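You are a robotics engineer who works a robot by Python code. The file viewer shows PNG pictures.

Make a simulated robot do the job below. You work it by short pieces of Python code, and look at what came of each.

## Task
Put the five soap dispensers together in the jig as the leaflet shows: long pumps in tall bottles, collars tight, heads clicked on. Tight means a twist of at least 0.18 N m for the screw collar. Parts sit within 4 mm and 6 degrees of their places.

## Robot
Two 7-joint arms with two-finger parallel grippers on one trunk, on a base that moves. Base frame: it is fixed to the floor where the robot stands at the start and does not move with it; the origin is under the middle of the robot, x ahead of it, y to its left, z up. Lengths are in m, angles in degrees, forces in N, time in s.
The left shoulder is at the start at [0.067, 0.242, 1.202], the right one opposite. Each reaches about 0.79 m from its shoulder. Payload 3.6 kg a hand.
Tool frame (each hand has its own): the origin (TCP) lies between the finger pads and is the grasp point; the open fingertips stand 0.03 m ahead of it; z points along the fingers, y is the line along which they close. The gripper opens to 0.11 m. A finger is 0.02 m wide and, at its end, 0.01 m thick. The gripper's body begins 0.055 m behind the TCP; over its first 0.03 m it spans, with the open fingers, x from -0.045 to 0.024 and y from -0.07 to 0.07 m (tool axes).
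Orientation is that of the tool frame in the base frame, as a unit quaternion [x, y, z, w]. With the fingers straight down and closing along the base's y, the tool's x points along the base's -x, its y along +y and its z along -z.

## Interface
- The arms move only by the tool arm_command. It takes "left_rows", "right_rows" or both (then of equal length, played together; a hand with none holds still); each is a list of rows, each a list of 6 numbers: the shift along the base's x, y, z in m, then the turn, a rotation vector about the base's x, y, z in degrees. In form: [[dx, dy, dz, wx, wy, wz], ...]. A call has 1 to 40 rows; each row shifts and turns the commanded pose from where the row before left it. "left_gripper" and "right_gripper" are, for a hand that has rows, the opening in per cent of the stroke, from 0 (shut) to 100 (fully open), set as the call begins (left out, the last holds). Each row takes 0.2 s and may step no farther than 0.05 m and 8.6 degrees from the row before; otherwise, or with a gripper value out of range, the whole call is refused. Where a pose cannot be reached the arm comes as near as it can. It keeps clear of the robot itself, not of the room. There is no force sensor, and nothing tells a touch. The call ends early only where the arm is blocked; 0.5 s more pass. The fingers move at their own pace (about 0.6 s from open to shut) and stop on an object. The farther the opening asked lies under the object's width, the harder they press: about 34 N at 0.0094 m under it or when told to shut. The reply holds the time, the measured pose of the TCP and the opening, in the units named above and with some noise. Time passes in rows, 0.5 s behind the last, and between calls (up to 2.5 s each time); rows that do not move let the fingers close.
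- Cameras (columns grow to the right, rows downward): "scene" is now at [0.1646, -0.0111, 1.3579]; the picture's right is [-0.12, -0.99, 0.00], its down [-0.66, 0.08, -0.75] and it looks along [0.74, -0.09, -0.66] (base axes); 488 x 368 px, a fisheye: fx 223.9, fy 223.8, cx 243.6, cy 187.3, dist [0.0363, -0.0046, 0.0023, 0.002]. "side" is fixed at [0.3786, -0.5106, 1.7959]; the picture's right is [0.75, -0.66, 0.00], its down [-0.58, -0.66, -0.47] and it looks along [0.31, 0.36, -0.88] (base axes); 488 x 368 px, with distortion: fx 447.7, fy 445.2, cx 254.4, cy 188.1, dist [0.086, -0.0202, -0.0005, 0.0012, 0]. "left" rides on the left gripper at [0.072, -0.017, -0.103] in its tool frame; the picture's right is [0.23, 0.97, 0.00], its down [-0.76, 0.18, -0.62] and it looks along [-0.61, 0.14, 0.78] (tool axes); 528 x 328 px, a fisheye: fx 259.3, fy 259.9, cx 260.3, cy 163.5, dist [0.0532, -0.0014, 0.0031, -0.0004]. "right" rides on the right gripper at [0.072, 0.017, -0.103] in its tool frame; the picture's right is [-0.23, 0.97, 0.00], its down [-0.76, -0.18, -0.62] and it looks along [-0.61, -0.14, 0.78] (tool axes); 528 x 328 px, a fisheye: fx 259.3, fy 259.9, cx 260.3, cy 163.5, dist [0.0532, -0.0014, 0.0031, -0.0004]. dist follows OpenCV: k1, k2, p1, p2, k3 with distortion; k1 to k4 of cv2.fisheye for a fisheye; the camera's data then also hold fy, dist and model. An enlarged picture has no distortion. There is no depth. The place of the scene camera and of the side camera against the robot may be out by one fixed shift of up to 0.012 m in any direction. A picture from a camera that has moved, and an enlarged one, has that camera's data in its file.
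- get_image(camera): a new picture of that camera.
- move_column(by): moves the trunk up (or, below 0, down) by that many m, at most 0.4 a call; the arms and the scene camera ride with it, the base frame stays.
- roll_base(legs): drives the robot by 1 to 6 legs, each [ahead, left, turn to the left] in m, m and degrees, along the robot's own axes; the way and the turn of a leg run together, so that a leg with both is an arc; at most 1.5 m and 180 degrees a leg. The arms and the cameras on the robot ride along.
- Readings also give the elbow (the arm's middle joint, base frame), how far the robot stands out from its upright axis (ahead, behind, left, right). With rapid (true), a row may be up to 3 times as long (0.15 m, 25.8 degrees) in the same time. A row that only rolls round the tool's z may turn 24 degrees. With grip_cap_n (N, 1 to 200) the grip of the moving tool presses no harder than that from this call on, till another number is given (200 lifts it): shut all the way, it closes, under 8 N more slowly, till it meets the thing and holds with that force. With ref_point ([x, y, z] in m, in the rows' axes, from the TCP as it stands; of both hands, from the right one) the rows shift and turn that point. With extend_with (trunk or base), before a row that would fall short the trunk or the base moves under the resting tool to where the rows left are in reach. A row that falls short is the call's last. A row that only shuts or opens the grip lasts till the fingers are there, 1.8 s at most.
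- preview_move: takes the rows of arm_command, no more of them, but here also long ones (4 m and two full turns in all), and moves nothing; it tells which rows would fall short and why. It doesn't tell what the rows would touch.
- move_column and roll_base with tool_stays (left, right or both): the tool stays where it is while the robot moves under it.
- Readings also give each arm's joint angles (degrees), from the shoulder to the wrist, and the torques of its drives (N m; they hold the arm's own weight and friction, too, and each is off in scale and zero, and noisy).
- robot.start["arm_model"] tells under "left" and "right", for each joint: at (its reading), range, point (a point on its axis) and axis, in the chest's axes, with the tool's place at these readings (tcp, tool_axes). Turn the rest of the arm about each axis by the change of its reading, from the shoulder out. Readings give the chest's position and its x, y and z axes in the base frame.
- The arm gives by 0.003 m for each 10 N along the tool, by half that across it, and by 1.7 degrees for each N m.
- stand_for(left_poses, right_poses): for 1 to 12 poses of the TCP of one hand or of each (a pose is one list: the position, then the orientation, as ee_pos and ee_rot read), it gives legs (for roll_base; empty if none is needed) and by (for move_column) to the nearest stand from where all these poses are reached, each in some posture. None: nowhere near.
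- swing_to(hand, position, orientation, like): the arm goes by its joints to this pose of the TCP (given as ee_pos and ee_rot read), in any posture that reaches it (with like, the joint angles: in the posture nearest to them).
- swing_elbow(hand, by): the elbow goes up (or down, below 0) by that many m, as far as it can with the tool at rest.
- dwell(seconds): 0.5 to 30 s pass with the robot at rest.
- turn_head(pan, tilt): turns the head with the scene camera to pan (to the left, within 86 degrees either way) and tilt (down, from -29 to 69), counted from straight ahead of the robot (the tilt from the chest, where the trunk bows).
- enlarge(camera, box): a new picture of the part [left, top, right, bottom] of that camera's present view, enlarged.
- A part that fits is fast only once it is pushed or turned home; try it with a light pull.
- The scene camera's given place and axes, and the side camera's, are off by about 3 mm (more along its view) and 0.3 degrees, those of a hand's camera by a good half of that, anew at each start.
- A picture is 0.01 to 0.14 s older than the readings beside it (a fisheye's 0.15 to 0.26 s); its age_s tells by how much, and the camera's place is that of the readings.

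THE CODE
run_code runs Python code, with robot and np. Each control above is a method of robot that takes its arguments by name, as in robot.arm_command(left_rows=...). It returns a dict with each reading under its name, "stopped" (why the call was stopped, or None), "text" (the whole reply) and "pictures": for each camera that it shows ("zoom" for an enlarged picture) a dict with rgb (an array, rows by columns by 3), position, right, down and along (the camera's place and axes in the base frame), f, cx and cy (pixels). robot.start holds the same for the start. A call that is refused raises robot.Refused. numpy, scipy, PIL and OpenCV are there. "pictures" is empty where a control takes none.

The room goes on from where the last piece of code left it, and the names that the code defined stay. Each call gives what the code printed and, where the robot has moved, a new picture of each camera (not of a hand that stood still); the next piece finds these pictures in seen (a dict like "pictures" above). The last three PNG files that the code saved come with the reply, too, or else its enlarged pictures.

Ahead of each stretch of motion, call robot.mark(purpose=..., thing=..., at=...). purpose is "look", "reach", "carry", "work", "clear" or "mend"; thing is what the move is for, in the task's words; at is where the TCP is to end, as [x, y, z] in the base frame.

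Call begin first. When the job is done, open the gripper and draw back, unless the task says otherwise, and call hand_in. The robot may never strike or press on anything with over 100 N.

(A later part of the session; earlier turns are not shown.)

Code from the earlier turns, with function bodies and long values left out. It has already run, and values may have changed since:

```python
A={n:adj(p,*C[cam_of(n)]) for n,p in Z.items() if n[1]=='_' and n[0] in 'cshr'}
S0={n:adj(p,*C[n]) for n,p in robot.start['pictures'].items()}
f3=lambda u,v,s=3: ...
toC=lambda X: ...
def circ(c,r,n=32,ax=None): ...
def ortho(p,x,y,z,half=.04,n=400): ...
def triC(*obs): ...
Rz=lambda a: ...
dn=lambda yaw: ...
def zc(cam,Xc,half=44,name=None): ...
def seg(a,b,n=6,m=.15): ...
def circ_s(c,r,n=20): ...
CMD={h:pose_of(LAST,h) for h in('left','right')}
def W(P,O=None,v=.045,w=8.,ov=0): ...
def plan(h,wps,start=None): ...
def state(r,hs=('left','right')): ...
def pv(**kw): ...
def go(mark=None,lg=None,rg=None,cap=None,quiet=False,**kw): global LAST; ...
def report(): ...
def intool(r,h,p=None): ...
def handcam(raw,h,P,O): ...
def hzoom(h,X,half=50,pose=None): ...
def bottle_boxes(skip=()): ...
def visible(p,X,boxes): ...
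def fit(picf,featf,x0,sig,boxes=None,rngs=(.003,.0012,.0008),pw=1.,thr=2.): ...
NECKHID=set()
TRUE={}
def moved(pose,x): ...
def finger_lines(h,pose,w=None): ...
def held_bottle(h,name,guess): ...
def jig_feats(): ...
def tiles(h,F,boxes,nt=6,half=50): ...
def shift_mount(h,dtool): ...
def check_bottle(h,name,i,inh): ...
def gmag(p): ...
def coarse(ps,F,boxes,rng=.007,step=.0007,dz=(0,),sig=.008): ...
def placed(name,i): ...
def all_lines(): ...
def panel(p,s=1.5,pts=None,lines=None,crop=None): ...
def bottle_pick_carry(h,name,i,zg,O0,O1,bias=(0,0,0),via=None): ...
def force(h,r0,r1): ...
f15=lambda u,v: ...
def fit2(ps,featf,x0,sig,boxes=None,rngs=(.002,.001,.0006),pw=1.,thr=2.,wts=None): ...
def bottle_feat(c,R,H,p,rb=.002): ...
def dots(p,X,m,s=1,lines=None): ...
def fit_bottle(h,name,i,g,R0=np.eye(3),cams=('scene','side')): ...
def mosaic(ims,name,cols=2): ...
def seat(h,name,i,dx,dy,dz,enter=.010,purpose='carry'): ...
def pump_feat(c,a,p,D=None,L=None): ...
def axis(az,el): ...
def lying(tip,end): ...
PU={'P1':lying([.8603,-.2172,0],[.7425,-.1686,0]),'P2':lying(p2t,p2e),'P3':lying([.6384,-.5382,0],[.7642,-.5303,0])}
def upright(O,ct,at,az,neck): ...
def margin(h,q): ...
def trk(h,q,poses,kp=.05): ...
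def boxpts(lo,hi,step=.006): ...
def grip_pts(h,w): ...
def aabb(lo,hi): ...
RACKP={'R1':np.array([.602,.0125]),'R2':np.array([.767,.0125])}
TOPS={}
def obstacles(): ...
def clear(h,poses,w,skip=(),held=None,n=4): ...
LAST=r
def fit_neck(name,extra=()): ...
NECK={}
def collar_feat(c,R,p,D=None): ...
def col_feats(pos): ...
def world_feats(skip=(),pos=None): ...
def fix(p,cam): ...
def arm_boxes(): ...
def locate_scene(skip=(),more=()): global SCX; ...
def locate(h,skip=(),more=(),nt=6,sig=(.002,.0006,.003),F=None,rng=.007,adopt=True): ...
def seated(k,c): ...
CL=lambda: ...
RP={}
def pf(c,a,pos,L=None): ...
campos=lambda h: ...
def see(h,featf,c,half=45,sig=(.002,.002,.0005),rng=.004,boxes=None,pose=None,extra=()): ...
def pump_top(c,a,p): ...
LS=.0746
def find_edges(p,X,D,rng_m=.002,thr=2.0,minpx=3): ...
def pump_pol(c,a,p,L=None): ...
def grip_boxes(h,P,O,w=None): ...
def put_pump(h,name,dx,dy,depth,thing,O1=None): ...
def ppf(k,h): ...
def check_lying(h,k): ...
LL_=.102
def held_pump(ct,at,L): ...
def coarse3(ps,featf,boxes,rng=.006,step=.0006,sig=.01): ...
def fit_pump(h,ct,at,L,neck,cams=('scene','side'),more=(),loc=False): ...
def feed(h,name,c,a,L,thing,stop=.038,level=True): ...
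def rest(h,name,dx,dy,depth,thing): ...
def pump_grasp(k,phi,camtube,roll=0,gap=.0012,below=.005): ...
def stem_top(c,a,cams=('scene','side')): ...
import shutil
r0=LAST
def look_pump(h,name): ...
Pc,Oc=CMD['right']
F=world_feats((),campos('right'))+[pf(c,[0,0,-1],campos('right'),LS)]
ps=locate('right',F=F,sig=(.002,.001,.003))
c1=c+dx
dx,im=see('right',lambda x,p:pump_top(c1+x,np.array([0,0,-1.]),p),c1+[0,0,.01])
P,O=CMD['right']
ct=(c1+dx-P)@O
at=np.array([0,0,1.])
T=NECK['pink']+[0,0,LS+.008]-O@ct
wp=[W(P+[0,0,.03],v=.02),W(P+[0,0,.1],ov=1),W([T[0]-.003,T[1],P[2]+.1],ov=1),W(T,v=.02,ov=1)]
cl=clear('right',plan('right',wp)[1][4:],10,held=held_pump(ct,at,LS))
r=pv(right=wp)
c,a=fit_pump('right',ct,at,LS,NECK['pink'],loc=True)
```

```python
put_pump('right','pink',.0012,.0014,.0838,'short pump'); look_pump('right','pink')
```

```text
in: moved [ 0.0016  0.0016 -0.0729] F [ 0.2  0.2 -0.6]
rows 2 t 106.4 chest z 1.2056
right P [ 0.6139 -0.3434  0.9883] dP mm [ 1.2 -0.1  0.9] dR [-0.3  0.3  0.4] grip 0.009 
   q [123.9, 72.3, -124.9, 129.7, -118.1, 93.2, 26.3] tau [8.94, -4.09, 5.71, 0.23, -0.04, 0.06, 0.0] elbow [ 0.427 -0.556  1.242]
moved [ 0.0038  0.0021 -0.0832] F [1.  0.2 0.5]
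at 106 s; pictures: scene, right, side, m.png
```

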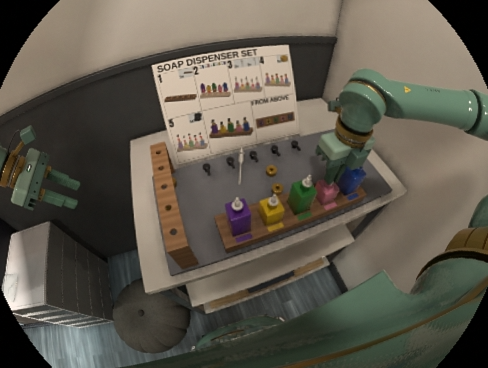

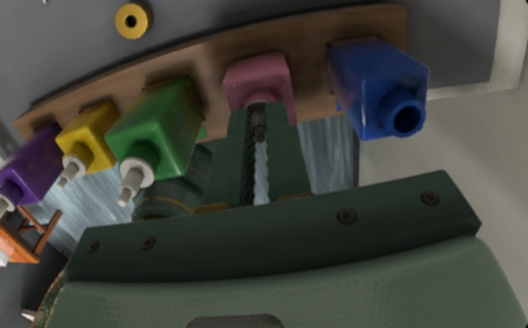

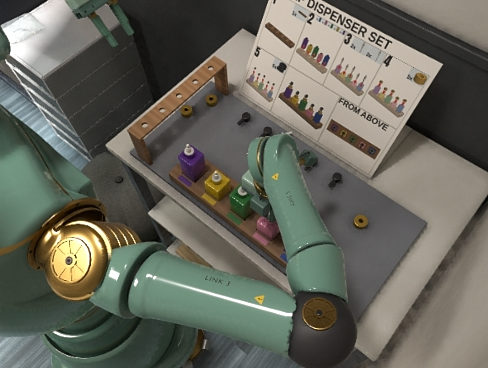

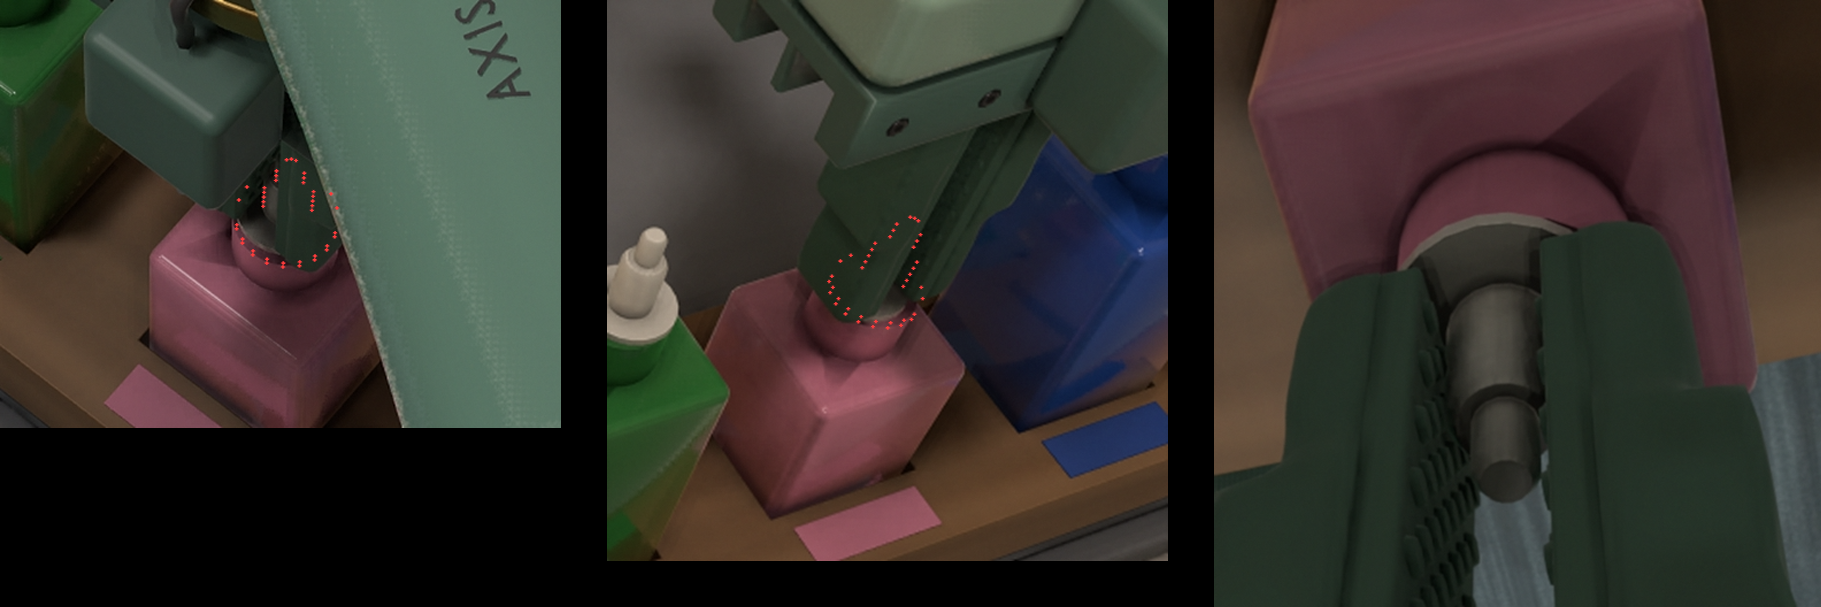

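```python
TOPS['pink']=(.005,.0255); NECKHID.add('pink')
ims=[ortho(A['side_p1'],.815,-.238,.882,half=.03,n=600),ortho(A['R_green'],.815,-.238,.882,half=.03,n=600),ortho(A['S_green'],.815,-.238,.882,half=.03,n=600)]
mosaic(ims,'m',3)
p=zc('scene',[.815,-.168,.875],16); q=zc('side',[.815,-.10,.875],16); 
mosaic([panel(p,1.8),panel(q,1.8)],'m2',2)
for phi in(82,76):
    P,O,ct,at=G1=pump_grasp('P1',phi,False,below=.0072); print(phi,P,O[:,2]); clear('right',[(P+[0,0,.05],O),(P,O)],21,n=6)
```

```text
82 [ 0.8501 -0.213   0.8984] [-0.0528  0.0222 -0.9984]
clear: tip-head2 1 mm @1, tip-mat 4 mm @1, cam-leaflet 8 mm @1, tip-spout2 11 mm @1, finger-head2 13 mm @1, tip-leaflet 14 mm @1
76 [ 0.8526 -0.2141  0.899 ] [-0.1488  0.0625 -0.9869]
clear: cam-leaflet -6 mm @1, tip-head2 1 mm @1, tip-mat 4 mm @1, tip-spout2 11 mm @1, tip-leaflet 15 mm @1, finger-head2 15 mm @1
at 106 s; pictures: m.png, m2.png
```

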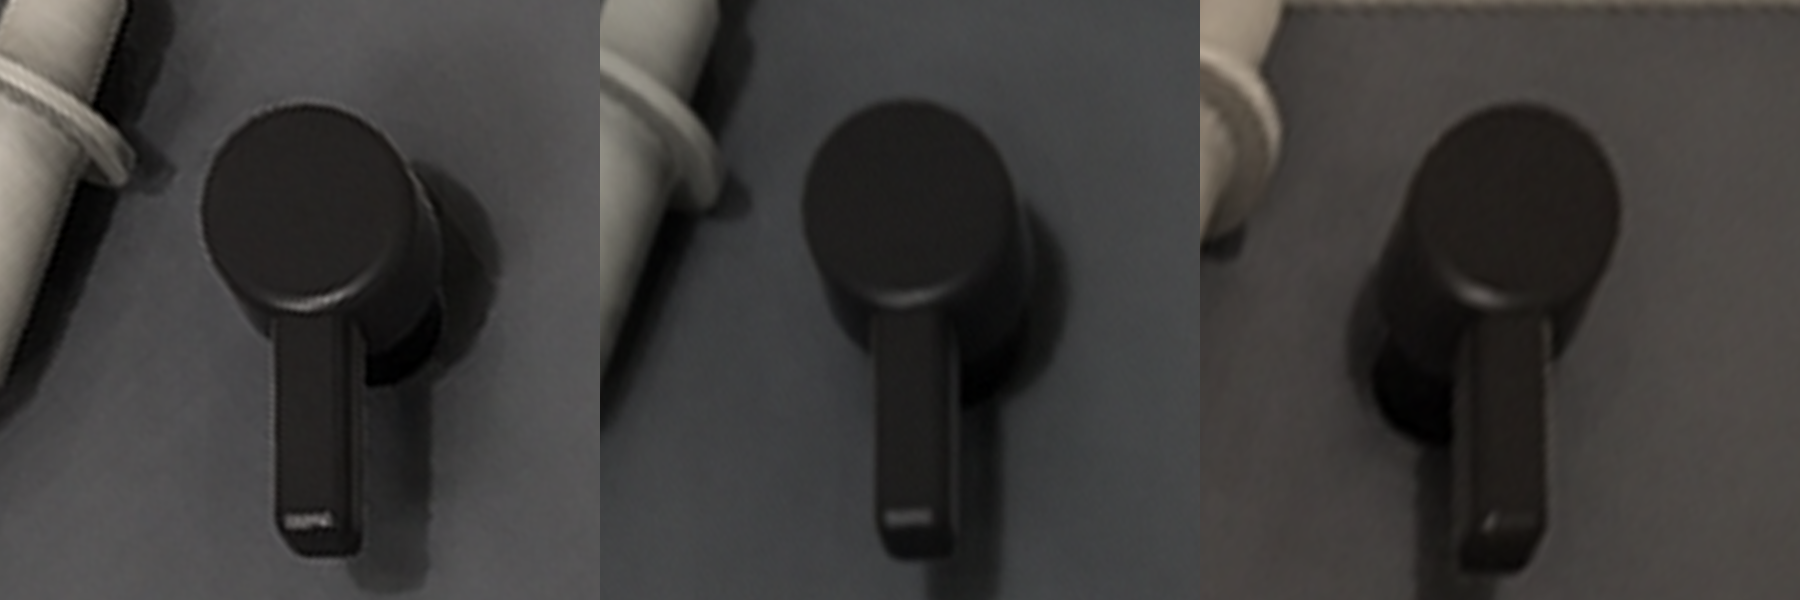

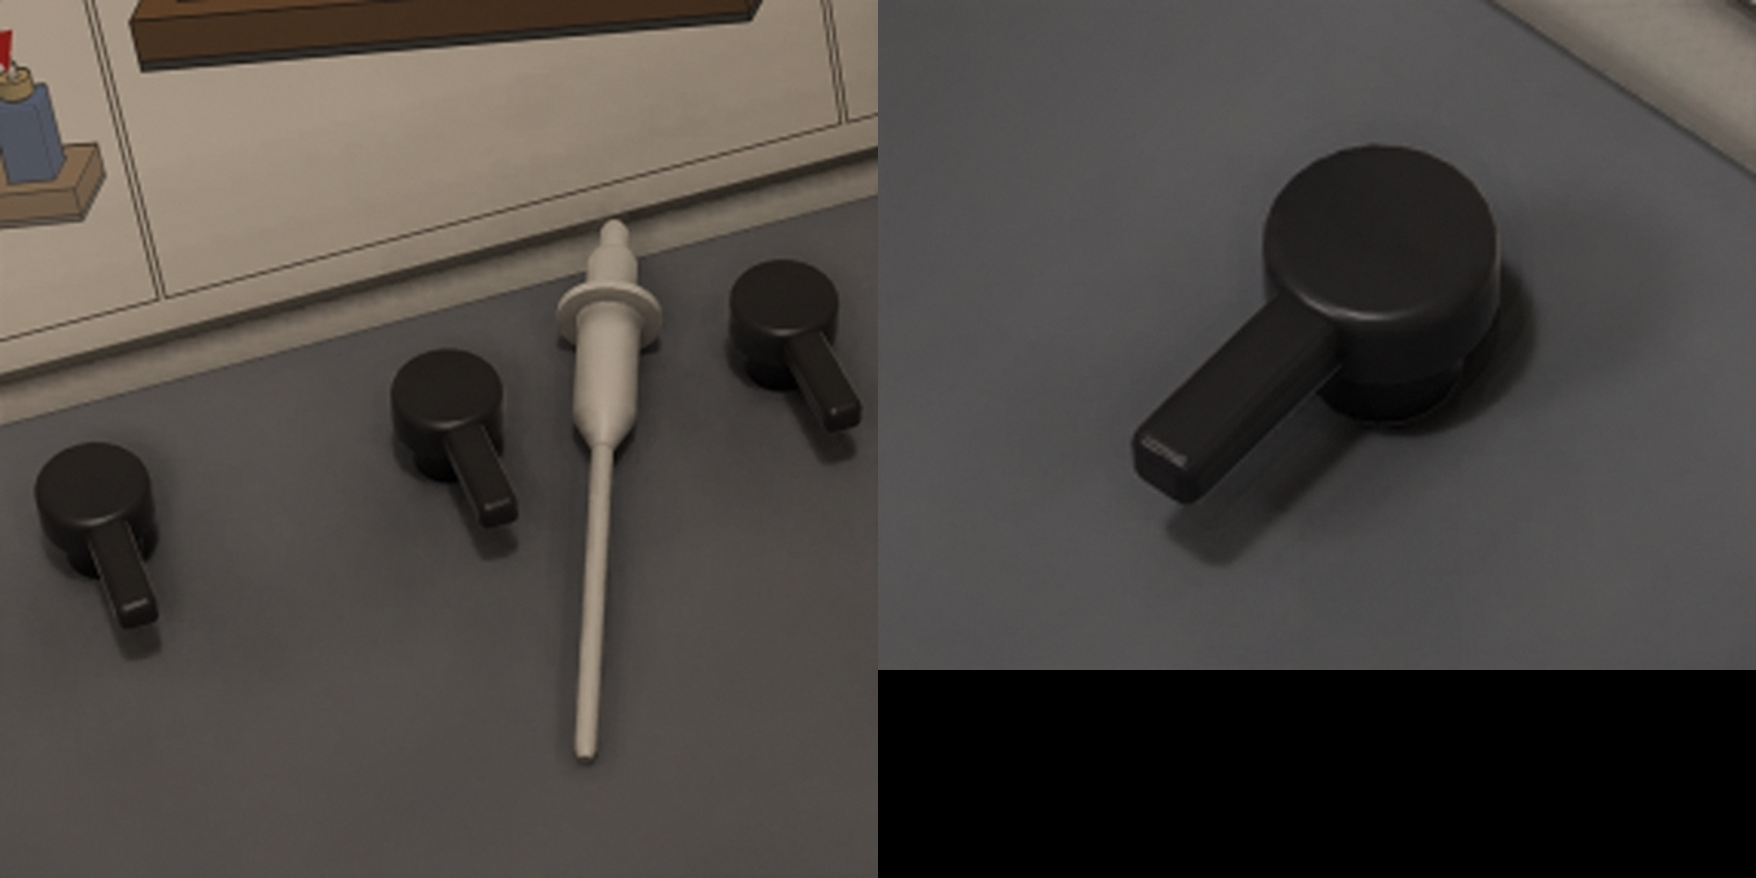

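```python
HEADS={i:np.array([.8245,-.0998-.0695*i]) for i in range(5)}
P,O,ct,at=G1=pump_grasp('P1',86,False,below=.0068)
Pc,Oc=CMD['right']
wp=[W(Pc+[0,0,.065]),W(P+[-.004,0,.10],O,ov=1),W(P+[0,0,.04],v=.025,ov=1)]
cl=clear('right',plan('right',wp)[1][1:],26,n=5); clear('right',[(P+[0,0,.05],O),(P,O)],18,n=5); r=pv(right=wp+[W(P)]); assert cl>.004 and r['text'].startswith('every')
go(('clear','short pump'),rg=26,right=[],quiet=True)
go(('reach','long pump'),right=wp)
def head_feat(c,yaw,p):
    """c: centre of the cap's top"""
    R=Rz(yaw); o=(toC(p['position'])-c)@R; u=o[:2]/np.linalg.norm(o[:2])
    X,D=circ_s([0,0,-.0006],HD['r'],32); m=(X[:,:2]@u)/HD['r']<-.05; m&=~((X[:,0]<0)&(np.abs(X[:,1])<.006))
    Xs=[X];Ds=[D];ms=[m]
    for s in(1,-1):
        z=HD['z1'] if s*o[1]>.004 else HD['z0']
        a,b=seg(np.array([-.014,s*HD['w'],z]),np.array([-HD['l']+.002,s*HD['w'],z]),10,.02); Xs.append(a); Ds.append(b); ms.append(np.ones(10,bool))
    z=HD['z1'] if o[0]<-HD['l'] else HD['z0']
    a,b=seg(np.array([-HD['l'],-.0025,z]),np.array([-HD['l'],.0025,z]),4,0); Xs.append(a); Ds.append(b); ms.append(np.ones(4,bool))
    return c+np.concatenate(Xs)@R.T,np.concatenate(Ds)@R.T,np.concatenate(ms)
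HD=dict(r=.0102,w=.0038,l=.0322,z0=-.002,z1=-.007)
F=world_feats((),campos('right'))+[ppf('P1','right')]
ps=locate('right',F=F,sig=(.002,.001,.003))
FX=np.concatenate([f[0] for f in F])
mosaic([dots(p,FX,visible(p,FX,bottle_boxes()),lines=[circ([*c,.882],.0102) for c in HEADS.values()]) for p in ps],'m',3)
```

```text
clear: tip-pink_top 11 mm @0, tip-head2 25 mm @11, tip-spout2 27 mm @11, tip-head1 31 mm @11, tip-green_top 34 mm @1
clear: tip-head2 2 mm @1, tip-mat 4 mm @1, tip-spout2 11 mm @1, finger-head2 12 mm @1, finger-spout2 14 mm @1
every row is in reach
rows 12 t 109.8 chest z 1.2054
right P [ 0.8472 -0.2133  0.9393] dP mm [-1.2 -0.9  1. ] dR [0.1 0.5 0.3] grip 0.0258 
   q [100.5, 23.4, -111.3, 65.3, -104.3, 86.5, 36.5] tau [19.56, -0.43, 5.87, -0.84, -0.12, -0.09, 0.04] elbow [ 0.612 -0.365  1.21 ]
right true-cmd mm [-0.2 -0.1  2.1] deg [0.14 0.22 0.27] {'n': 146, 'med': 0.57, 'inl': 0.79} | reading-true [-0.9 -0.8 -1.1] | cam-true [-0.7  0.3 -2.2]
at 110 s; pictures: scene, right, side, m.png
```

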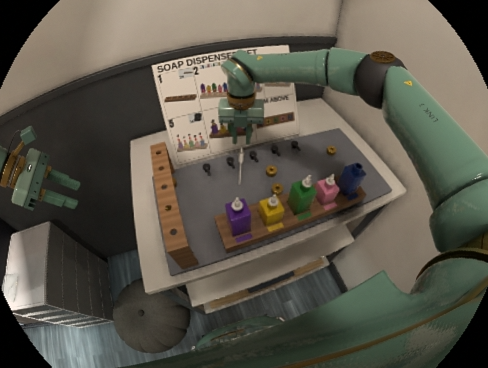

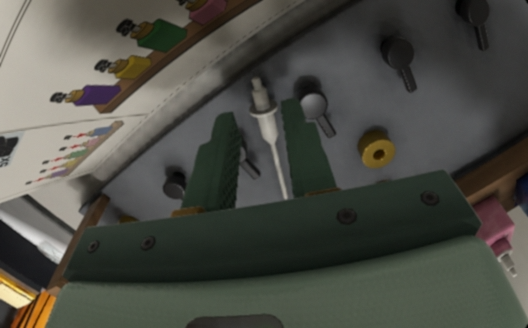

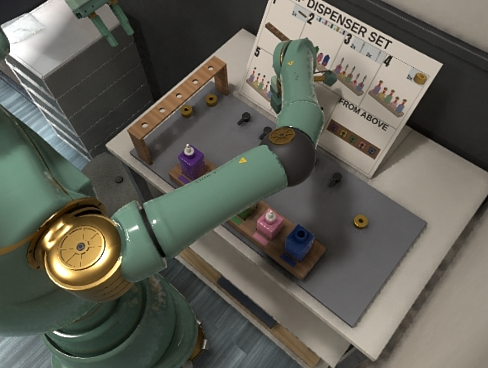

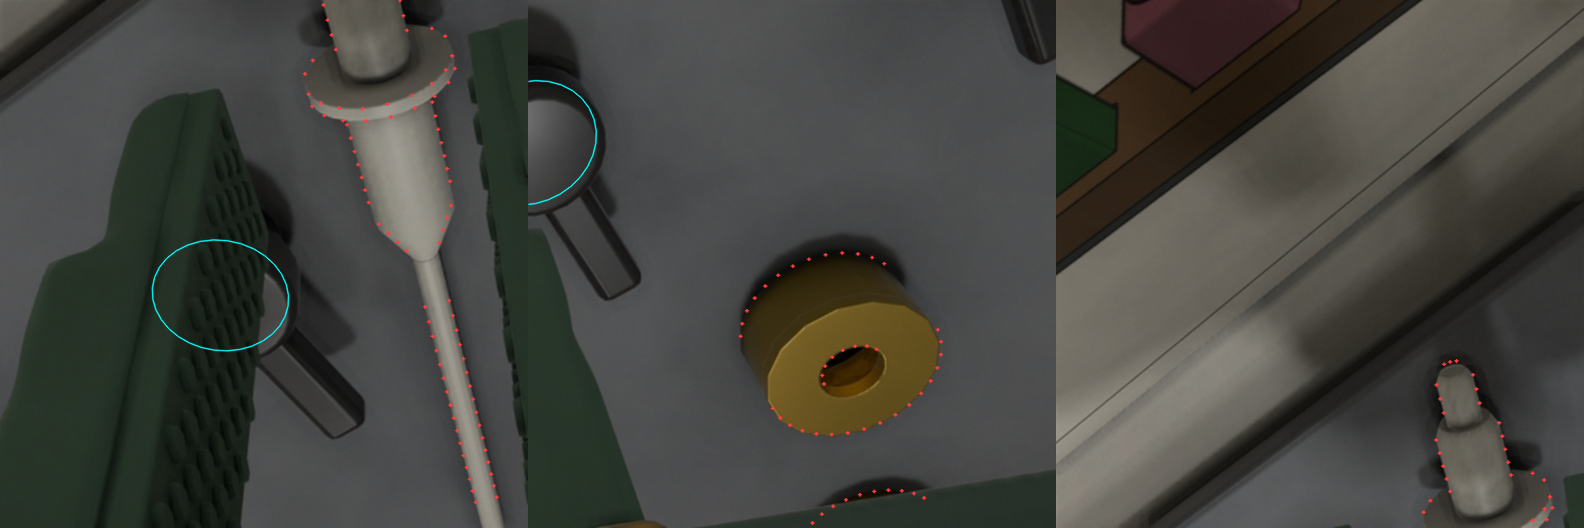

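```python
P,O,ct,at=G1=pump_grasp('P1',86,False,gap=.0022,below=.0068)
go(('reach','long pump'),rg=18,right=[W(P+[.0002,.0007,0],O,v=.015)])
dx=check_lying('right','P1'); print(ct)
```

```text
rows 5 t 111.1 chest z 1.2053
right P [ 0.8482 -0.2128  0.8976] dP mm [-1.3 -0.8 -0.7] dR [0.1 0.5 0.3] grip 0.0176 
   q [95.5, 21.8, -111.2, 61.4, -104.8, 82.6, 36.5] tau [19.79, -0.64, 5.69, -0.52, -0.17, -0.11, -0.03] elbow [ 0.615 -0.357  1.182]
seen shift mm [-0.2  0.4 -0.4] [(41, 0.38)]
pump in tool [-0.0138  0.0004  0.0237]
[-0.0136 -0.      0.0233]
at 111 s; pictures: scene, right, side, m.png
```

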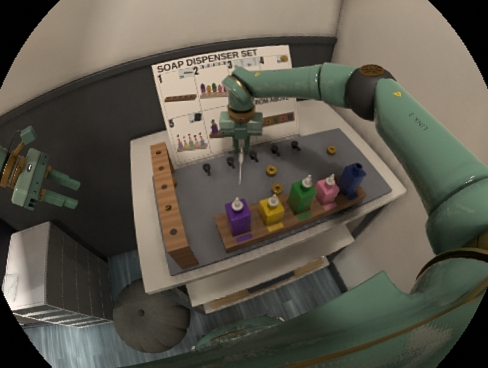

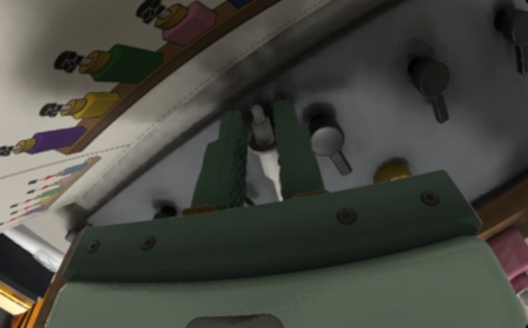

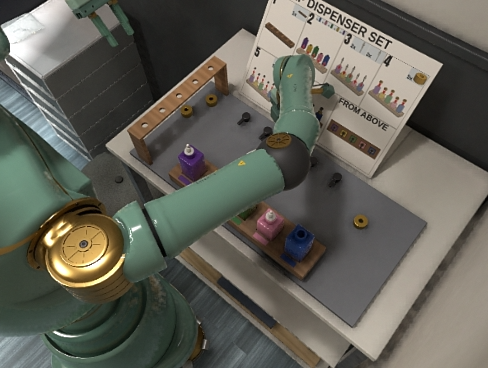

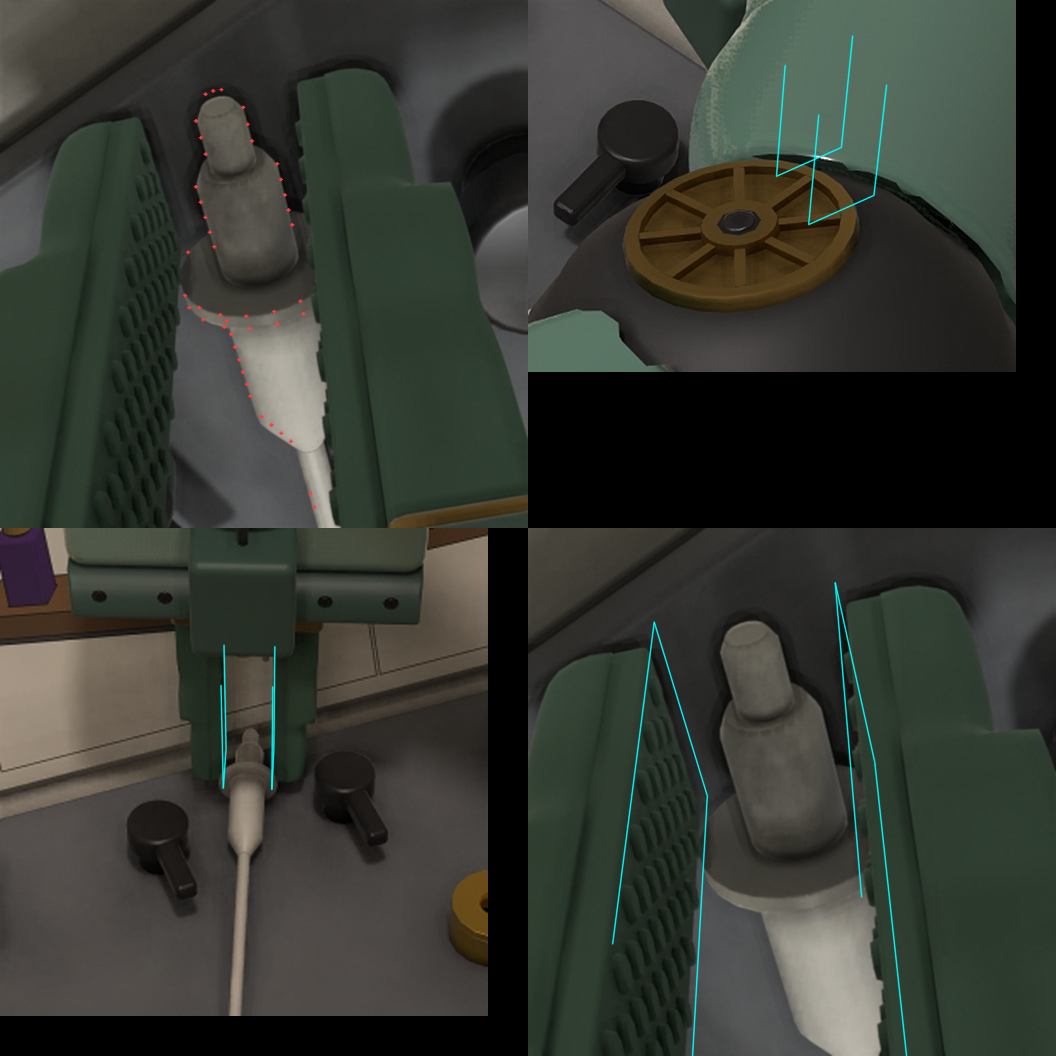

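```python
P,O=CMD['right']
go(('reach','long pump'),right=[W(P+[0,0,-.002])],quiet=True)
r=go(rg=3,right=[],quiet=True); print(r['right_grip_width'])
P,O=CMD['right']; a=axis(*PU['P1'][3:]); c=PU['P1'][:3]+dx; ct=(c-P)@O; ct[1]=0; at=a@O
for az in(50,60,70):
    P1_,O1=upright(O,ct,at,az,NECK['blue']+[0,0,LL_+.008])
    wp=[W(P+[-.01,0,.16]),W(P1_+[0,0,.02],O1,ov=2),W(P1_,v=.012)]
    rows,poses=plan('right',wp); print('az',az,len(rows))
    cl=clear('right',poses[1:]+[(P1_-[0,0,.01],O1)],10,held=held_pump(ct,at,LL_),n=5); clear('right',[(P1_,O1),(P1_-[0,0,.11],O1)],10,n=5)
    r=pv(right=wp+[W(P1_-[0,0,.11])])
    o=trk('right',np.array(LAST['right_joint angles']),poses[2::3]+[(P1_-[0,0,.11],O1)]); print(o)
```

```text
0.009
az 50 20
clear: held-blue_neck -2 mm @20, tip-head2 7 mm @0, held-blue 14 mm @20, held-head2 15 mm @0, held-mat 15 mm @0
clear: tip-blue_neck 3 mm @1, finger-blue_neck 6 mm @1, finger-blue 19 mm @1, tip-blue 19 mm @1, wrist-wall 36 mm @0
every row is in reach
([[102, 24, -110, 67, -106, 88, 37], [114, 37, -107, 88, -109, 91, 38], [114, 62, -103, 116, -119, 75, 39], [108, 88, -97, 130, -114, 53, 23], [107, 109, -102, 130, -68, 33, -35], [124, 122, -115, 119, -40, 58, -93], [123, 122, -119, 117, -36, 61, -103], [128, 118, -143, 107, -28, 62, -128]], 4, np.float64(0.0), 33, 0)
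az 60 21
clear: held-blue_neck -2 mm @21, tip-head2 7 mm @0, held-blue 14 mm @21, held-head2 15 mm @0, held-mat 15 mm @0
clear: tip-blue_neck 3 mm @1, finger-blue_neck 5 mm @1, wrist-wall 18 mm @0, finger-blue 19 mm @1, tip-blue 19 mm @1
every row is in reach
([[102, 24, -110, 67, -106, 88, 37], [114, 37, -107, 87, -108, 91, 37], [113, 61, -101, 113, -115, 75, 35], [107, 84, -95, 126, -107, 55, 17], [103, 103, -97, 126, -65, 39, -37], [114, 112, -110, 116, -36, 59, -94], [115, 113, -114, 109, -31, 73, -114], [111, 103, -137, 99, -17, 74, -146]], 10, np.float64(0.0), 39, 0)
az 70 22
clear: held-blue_neck -2 mm @22, tip-head2 7 mm @0, wrist-wall 7 mm @19, held-blue 14 mm @22, held-head2 15 mm @0
clear: tip-blue_neck 3 mm @1, finger-blue_neck 6 mm @1, wrist-wall 7 mm @0, finger-blue 19 mm @1, tip-blue 19 mm @1
every row is in reach
([[102, 24, -110, 67, -106, 88, 37], [114, 37, -107, 86, -107, 92, 36], [112, 59, -101, 110, -111, 76, 32], [105, 81, -94, 121, -101, 57, 11], [100, 97, -93, 121, -64, 45, -38], [103, 105, -102, 112, -35, 62, -93], [103, 105, -106, 102, -30, 87, -124], [89, 94, -119, 91, -19, 88, -154]], 18, np.float64(0.0), 45, 0)
at 113 s; pictures: scene, right, side
```

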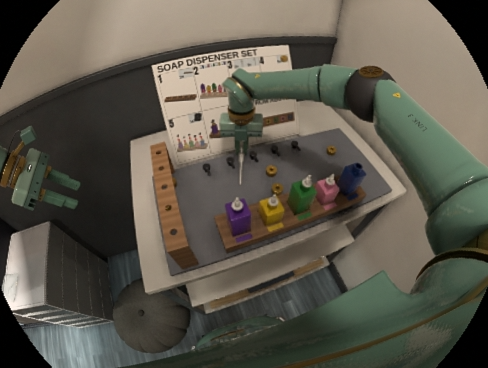

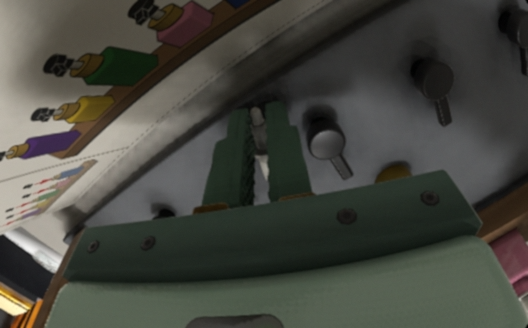

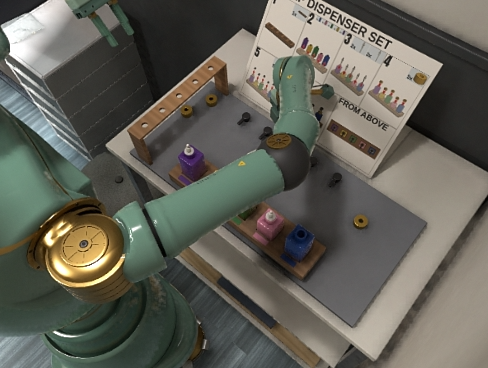

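```python
X,e=triC((S0['scene'],*f3(963,236)),(fix(robot.get_image(camera='scene')['pictures']['scene'],'scene'),338,38)); print('room corner',X,e)
P1_,O1=upright(O,ct,at,52,NECK['blue']+[0,0,LL_+.008])
wp=[W(P+[-.01,0,.16]),W(P1_+[0,0,.02],O1,ov=2),W(P1_,v=.012)]
go(('carry','long pump'),right=wp); print(LAST['stands out'])
c,a=fit_pump('right',ct,at,LL_,NECK['blue']); shutil.copy('m.png','m2.png')
X,e=stem_top(c,a); print(e,'flange-neck',(X+a*.025-NECK['blue'])*1000)
```

```text
room corner [ 1.036  -0.6437  1.1423] [0.0007, 0.0007]
rows 20 t 116.9 chest z 1.205
right P [ 0.6009 -0.4372  1.1076] dP mm [ 0.6 -1.5 -1.3] dR [-0.2 -0.   0.1] grip 0.009 
   q [136.8, 125.0, -124.3, 114.9, -48.8, 68.9, -96.7] tau [1.57, -9.47, 6.16, 2.22, 0.66, 0.11, -0.1] elbow [ 0.203 -0.534  1.089]
[0.532, 0.289, 0.576, 0.625]
scene [-0.3 -0.4  0.2] [ 0.08 -0.   -0.03] {'n': 441, 'med': 0.23, 'inl': 0.99}
flange-neck mm [  0.7   1.  111.5] end-neck mm [ 0.7 -0.1  9.5] coarse [-0.6  1.2  1.8] shift [0.7 1.  1.5] tilt [-0.  -0.6] [(68, 0.7), (17, 1.97)]
[0.0004, 0.0004] flange-neck [  0.7227   0.4911 111.0822]
at 117 s; pictures: scene, right, side, m2.png, m.png
```

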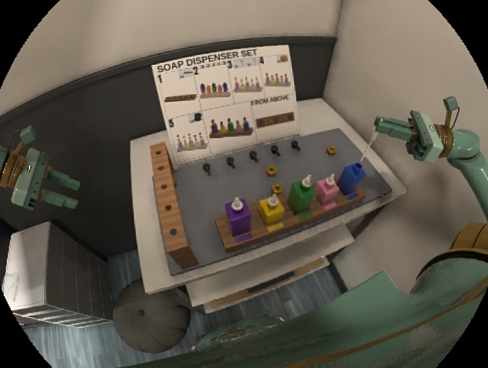

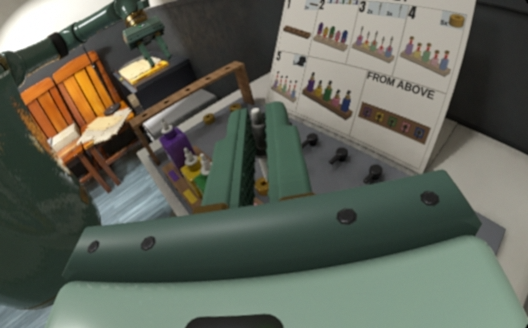

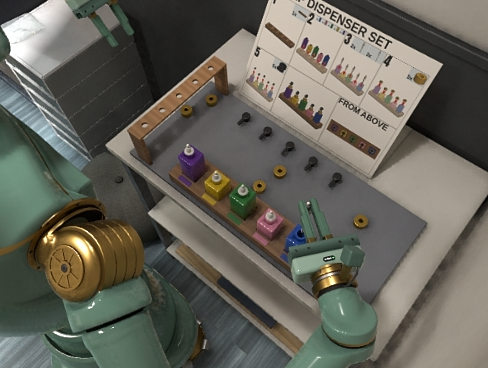

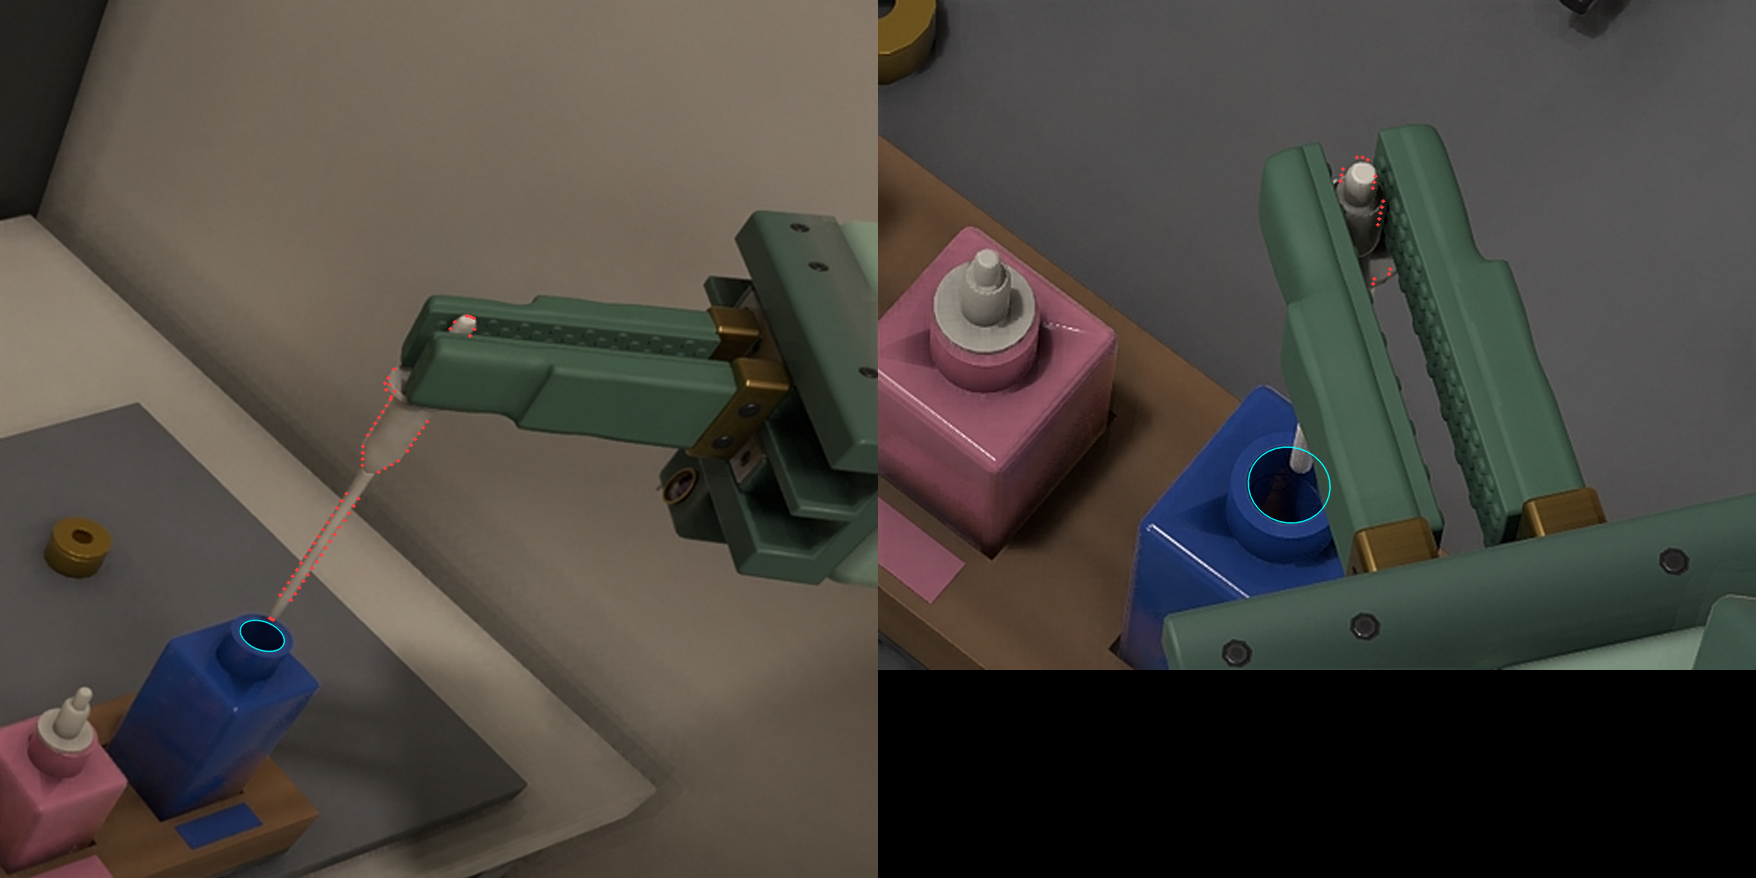

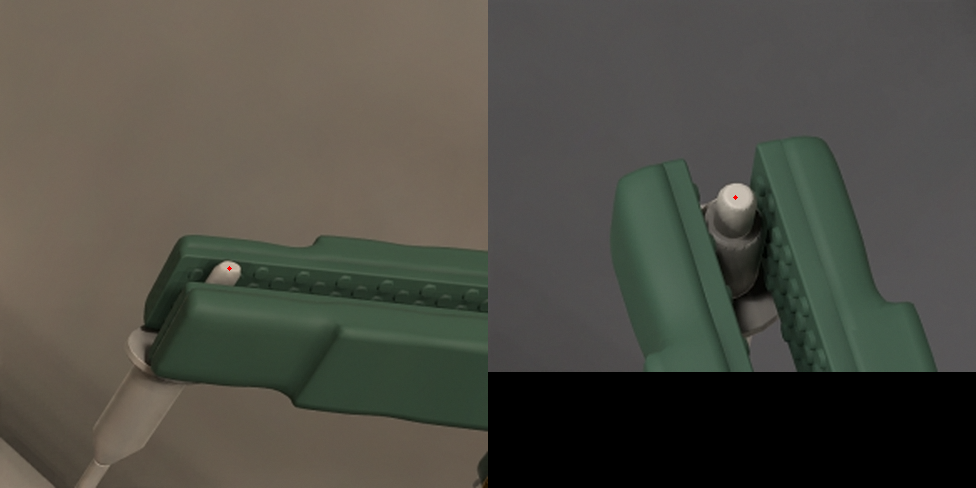

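```python
c=X+a*.025
ct,at,c,a=feed('right','blue',c,a,LL_,'long pump',level=False)
shutil.copy('m.png','m2.png')
X,e=stem_top(c,a); print(e,'flange-neck',(X+[0,0,-.025]-NECK['blue'])*1000); state(LAST,['right']); print(LAST['stands out'])
```

```text
scene [ 0.2 -0.2 -0.4] [ 0.09 -0.05 -0.01] {'n': 419, 'med': 0.27, 'inl': 0.99}
flange-neck mm [-0.   0.9 38.2] end-neck mm [ -0.2   0.7 -63.8] coarse [-0.   1.2  0.6] shift [-0.   0.9  0.2] tilt [-0.1 -0.1] [(34, 0.28), (18, 0.72)]
[0.0002, 0.0002] flange-neck [-0.2707  1.1365 38.2454]
right P [ 0.5996 -0.4365  1.034 ] dP mm [ 0.  -0.2 -1.8] dR [-0.3 -0.1  0.2] grip 0.009 
   q [139.8, 127.1, -137.0, 109.7, -49.3, 69.8, -108.9] tau [1.53, -9.5, 6.58, 2.79, 0.65, 0.35, -0.09] elbow [ 0.2   -0.522  1.07 ]
[0.532, 0.289, 0.577, 0.623]
at 118 s; pictures: scene, right, side, m2.png, m.png
```

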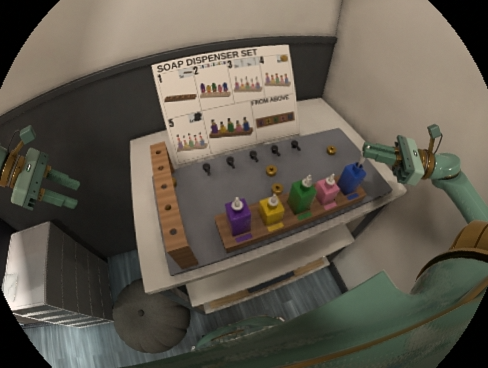

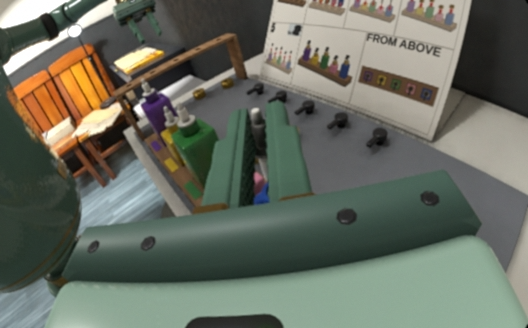

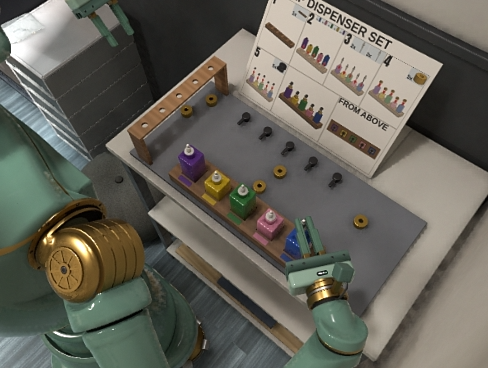

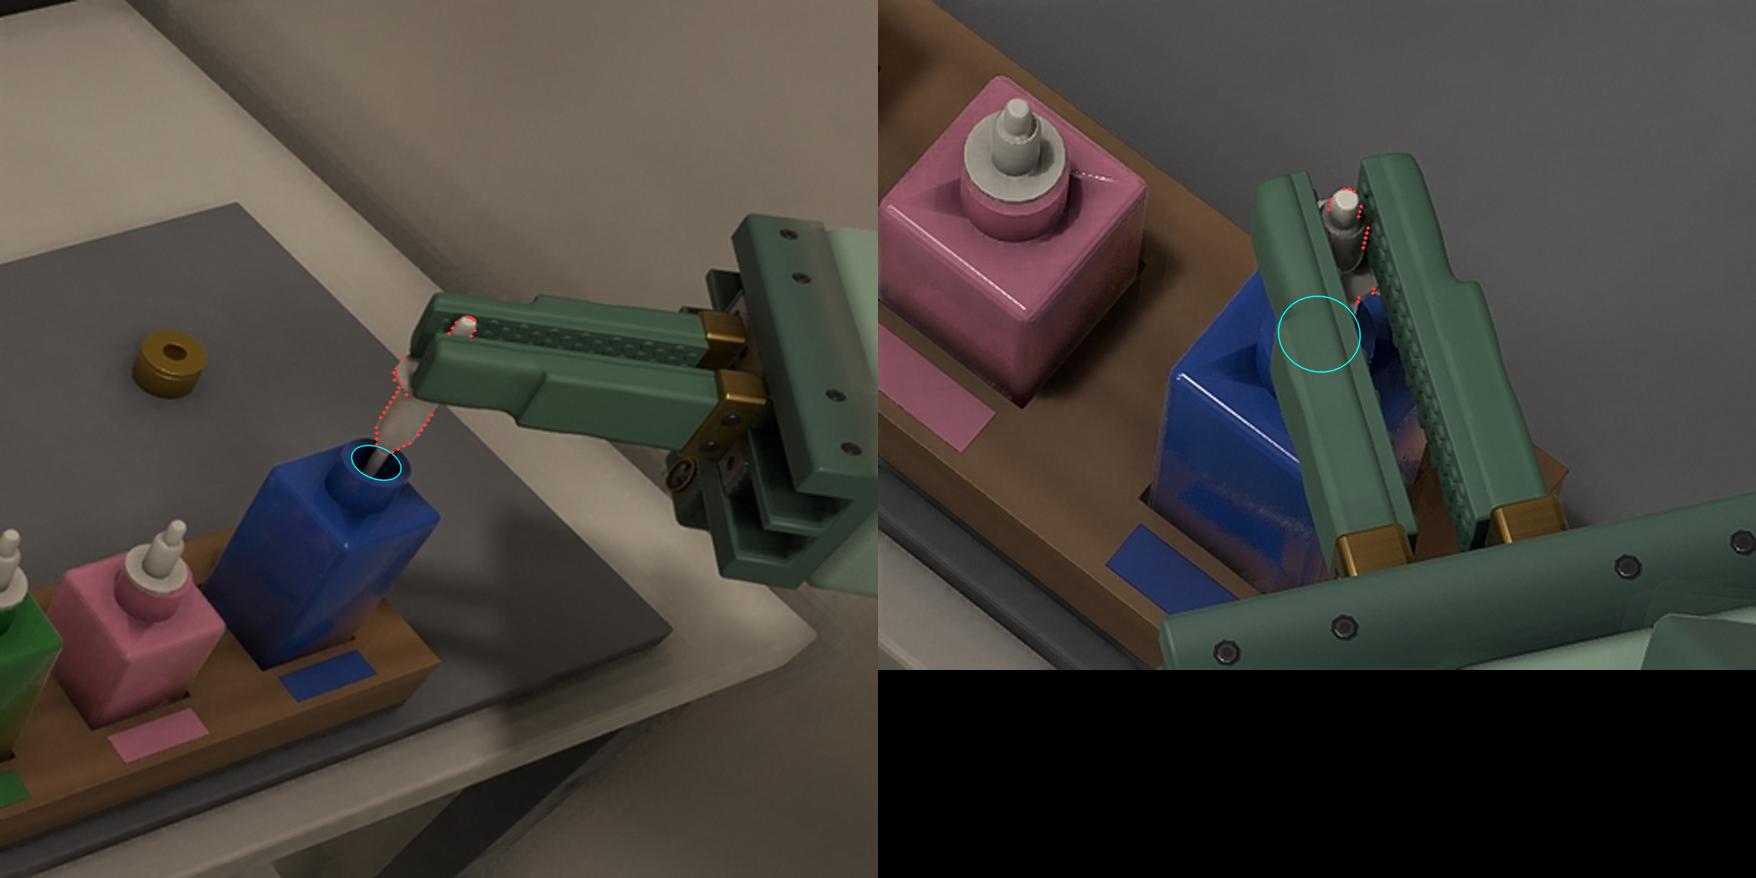

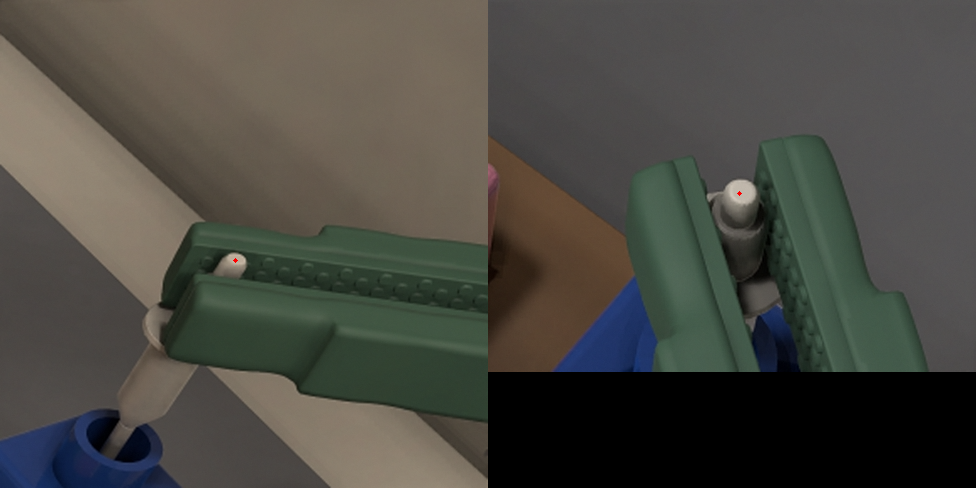

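```python
r=pv(right=[W(CMD['right'][0]+[0,-.001,-.04])])
rest('right','blue',.0001,-.0009,.0395,'long pump')
shutil.copy('m.png','m2.png')
X,e=stem_top(NECK['blue'],np.array([0,0,-1.])); print(e,'flange-neck',(X+[0,0,-.025]-NECK['blue'])*1000)
```

```text
every row is in reach
rows 4 t 119.1 chest z 1.2057
right P [ 0.5987 -0.4373  0.9984] dP mm [-1.  -0.2  2.1] dR [-0.3 -0.1  0.2] grip 0.009 
   q [142.3, 127.5, -143.9, 105.2, -49.2, 71.0, -115.8] tau [1.54, -8.94, 4.95, 2.44, 0.18, 0.09, -0.09] elbow [ 0.204 -0.518  1.06 ]
moved [-0.0009 -0.0009 -0.0356] F [-1.7 -1.6  3.2]
[0.0003, 0.0003] flange-neck [-0.9917 -1.0239  2.4986]
at 119 s; pictures: scene, right, side, m2.png, m.png
```

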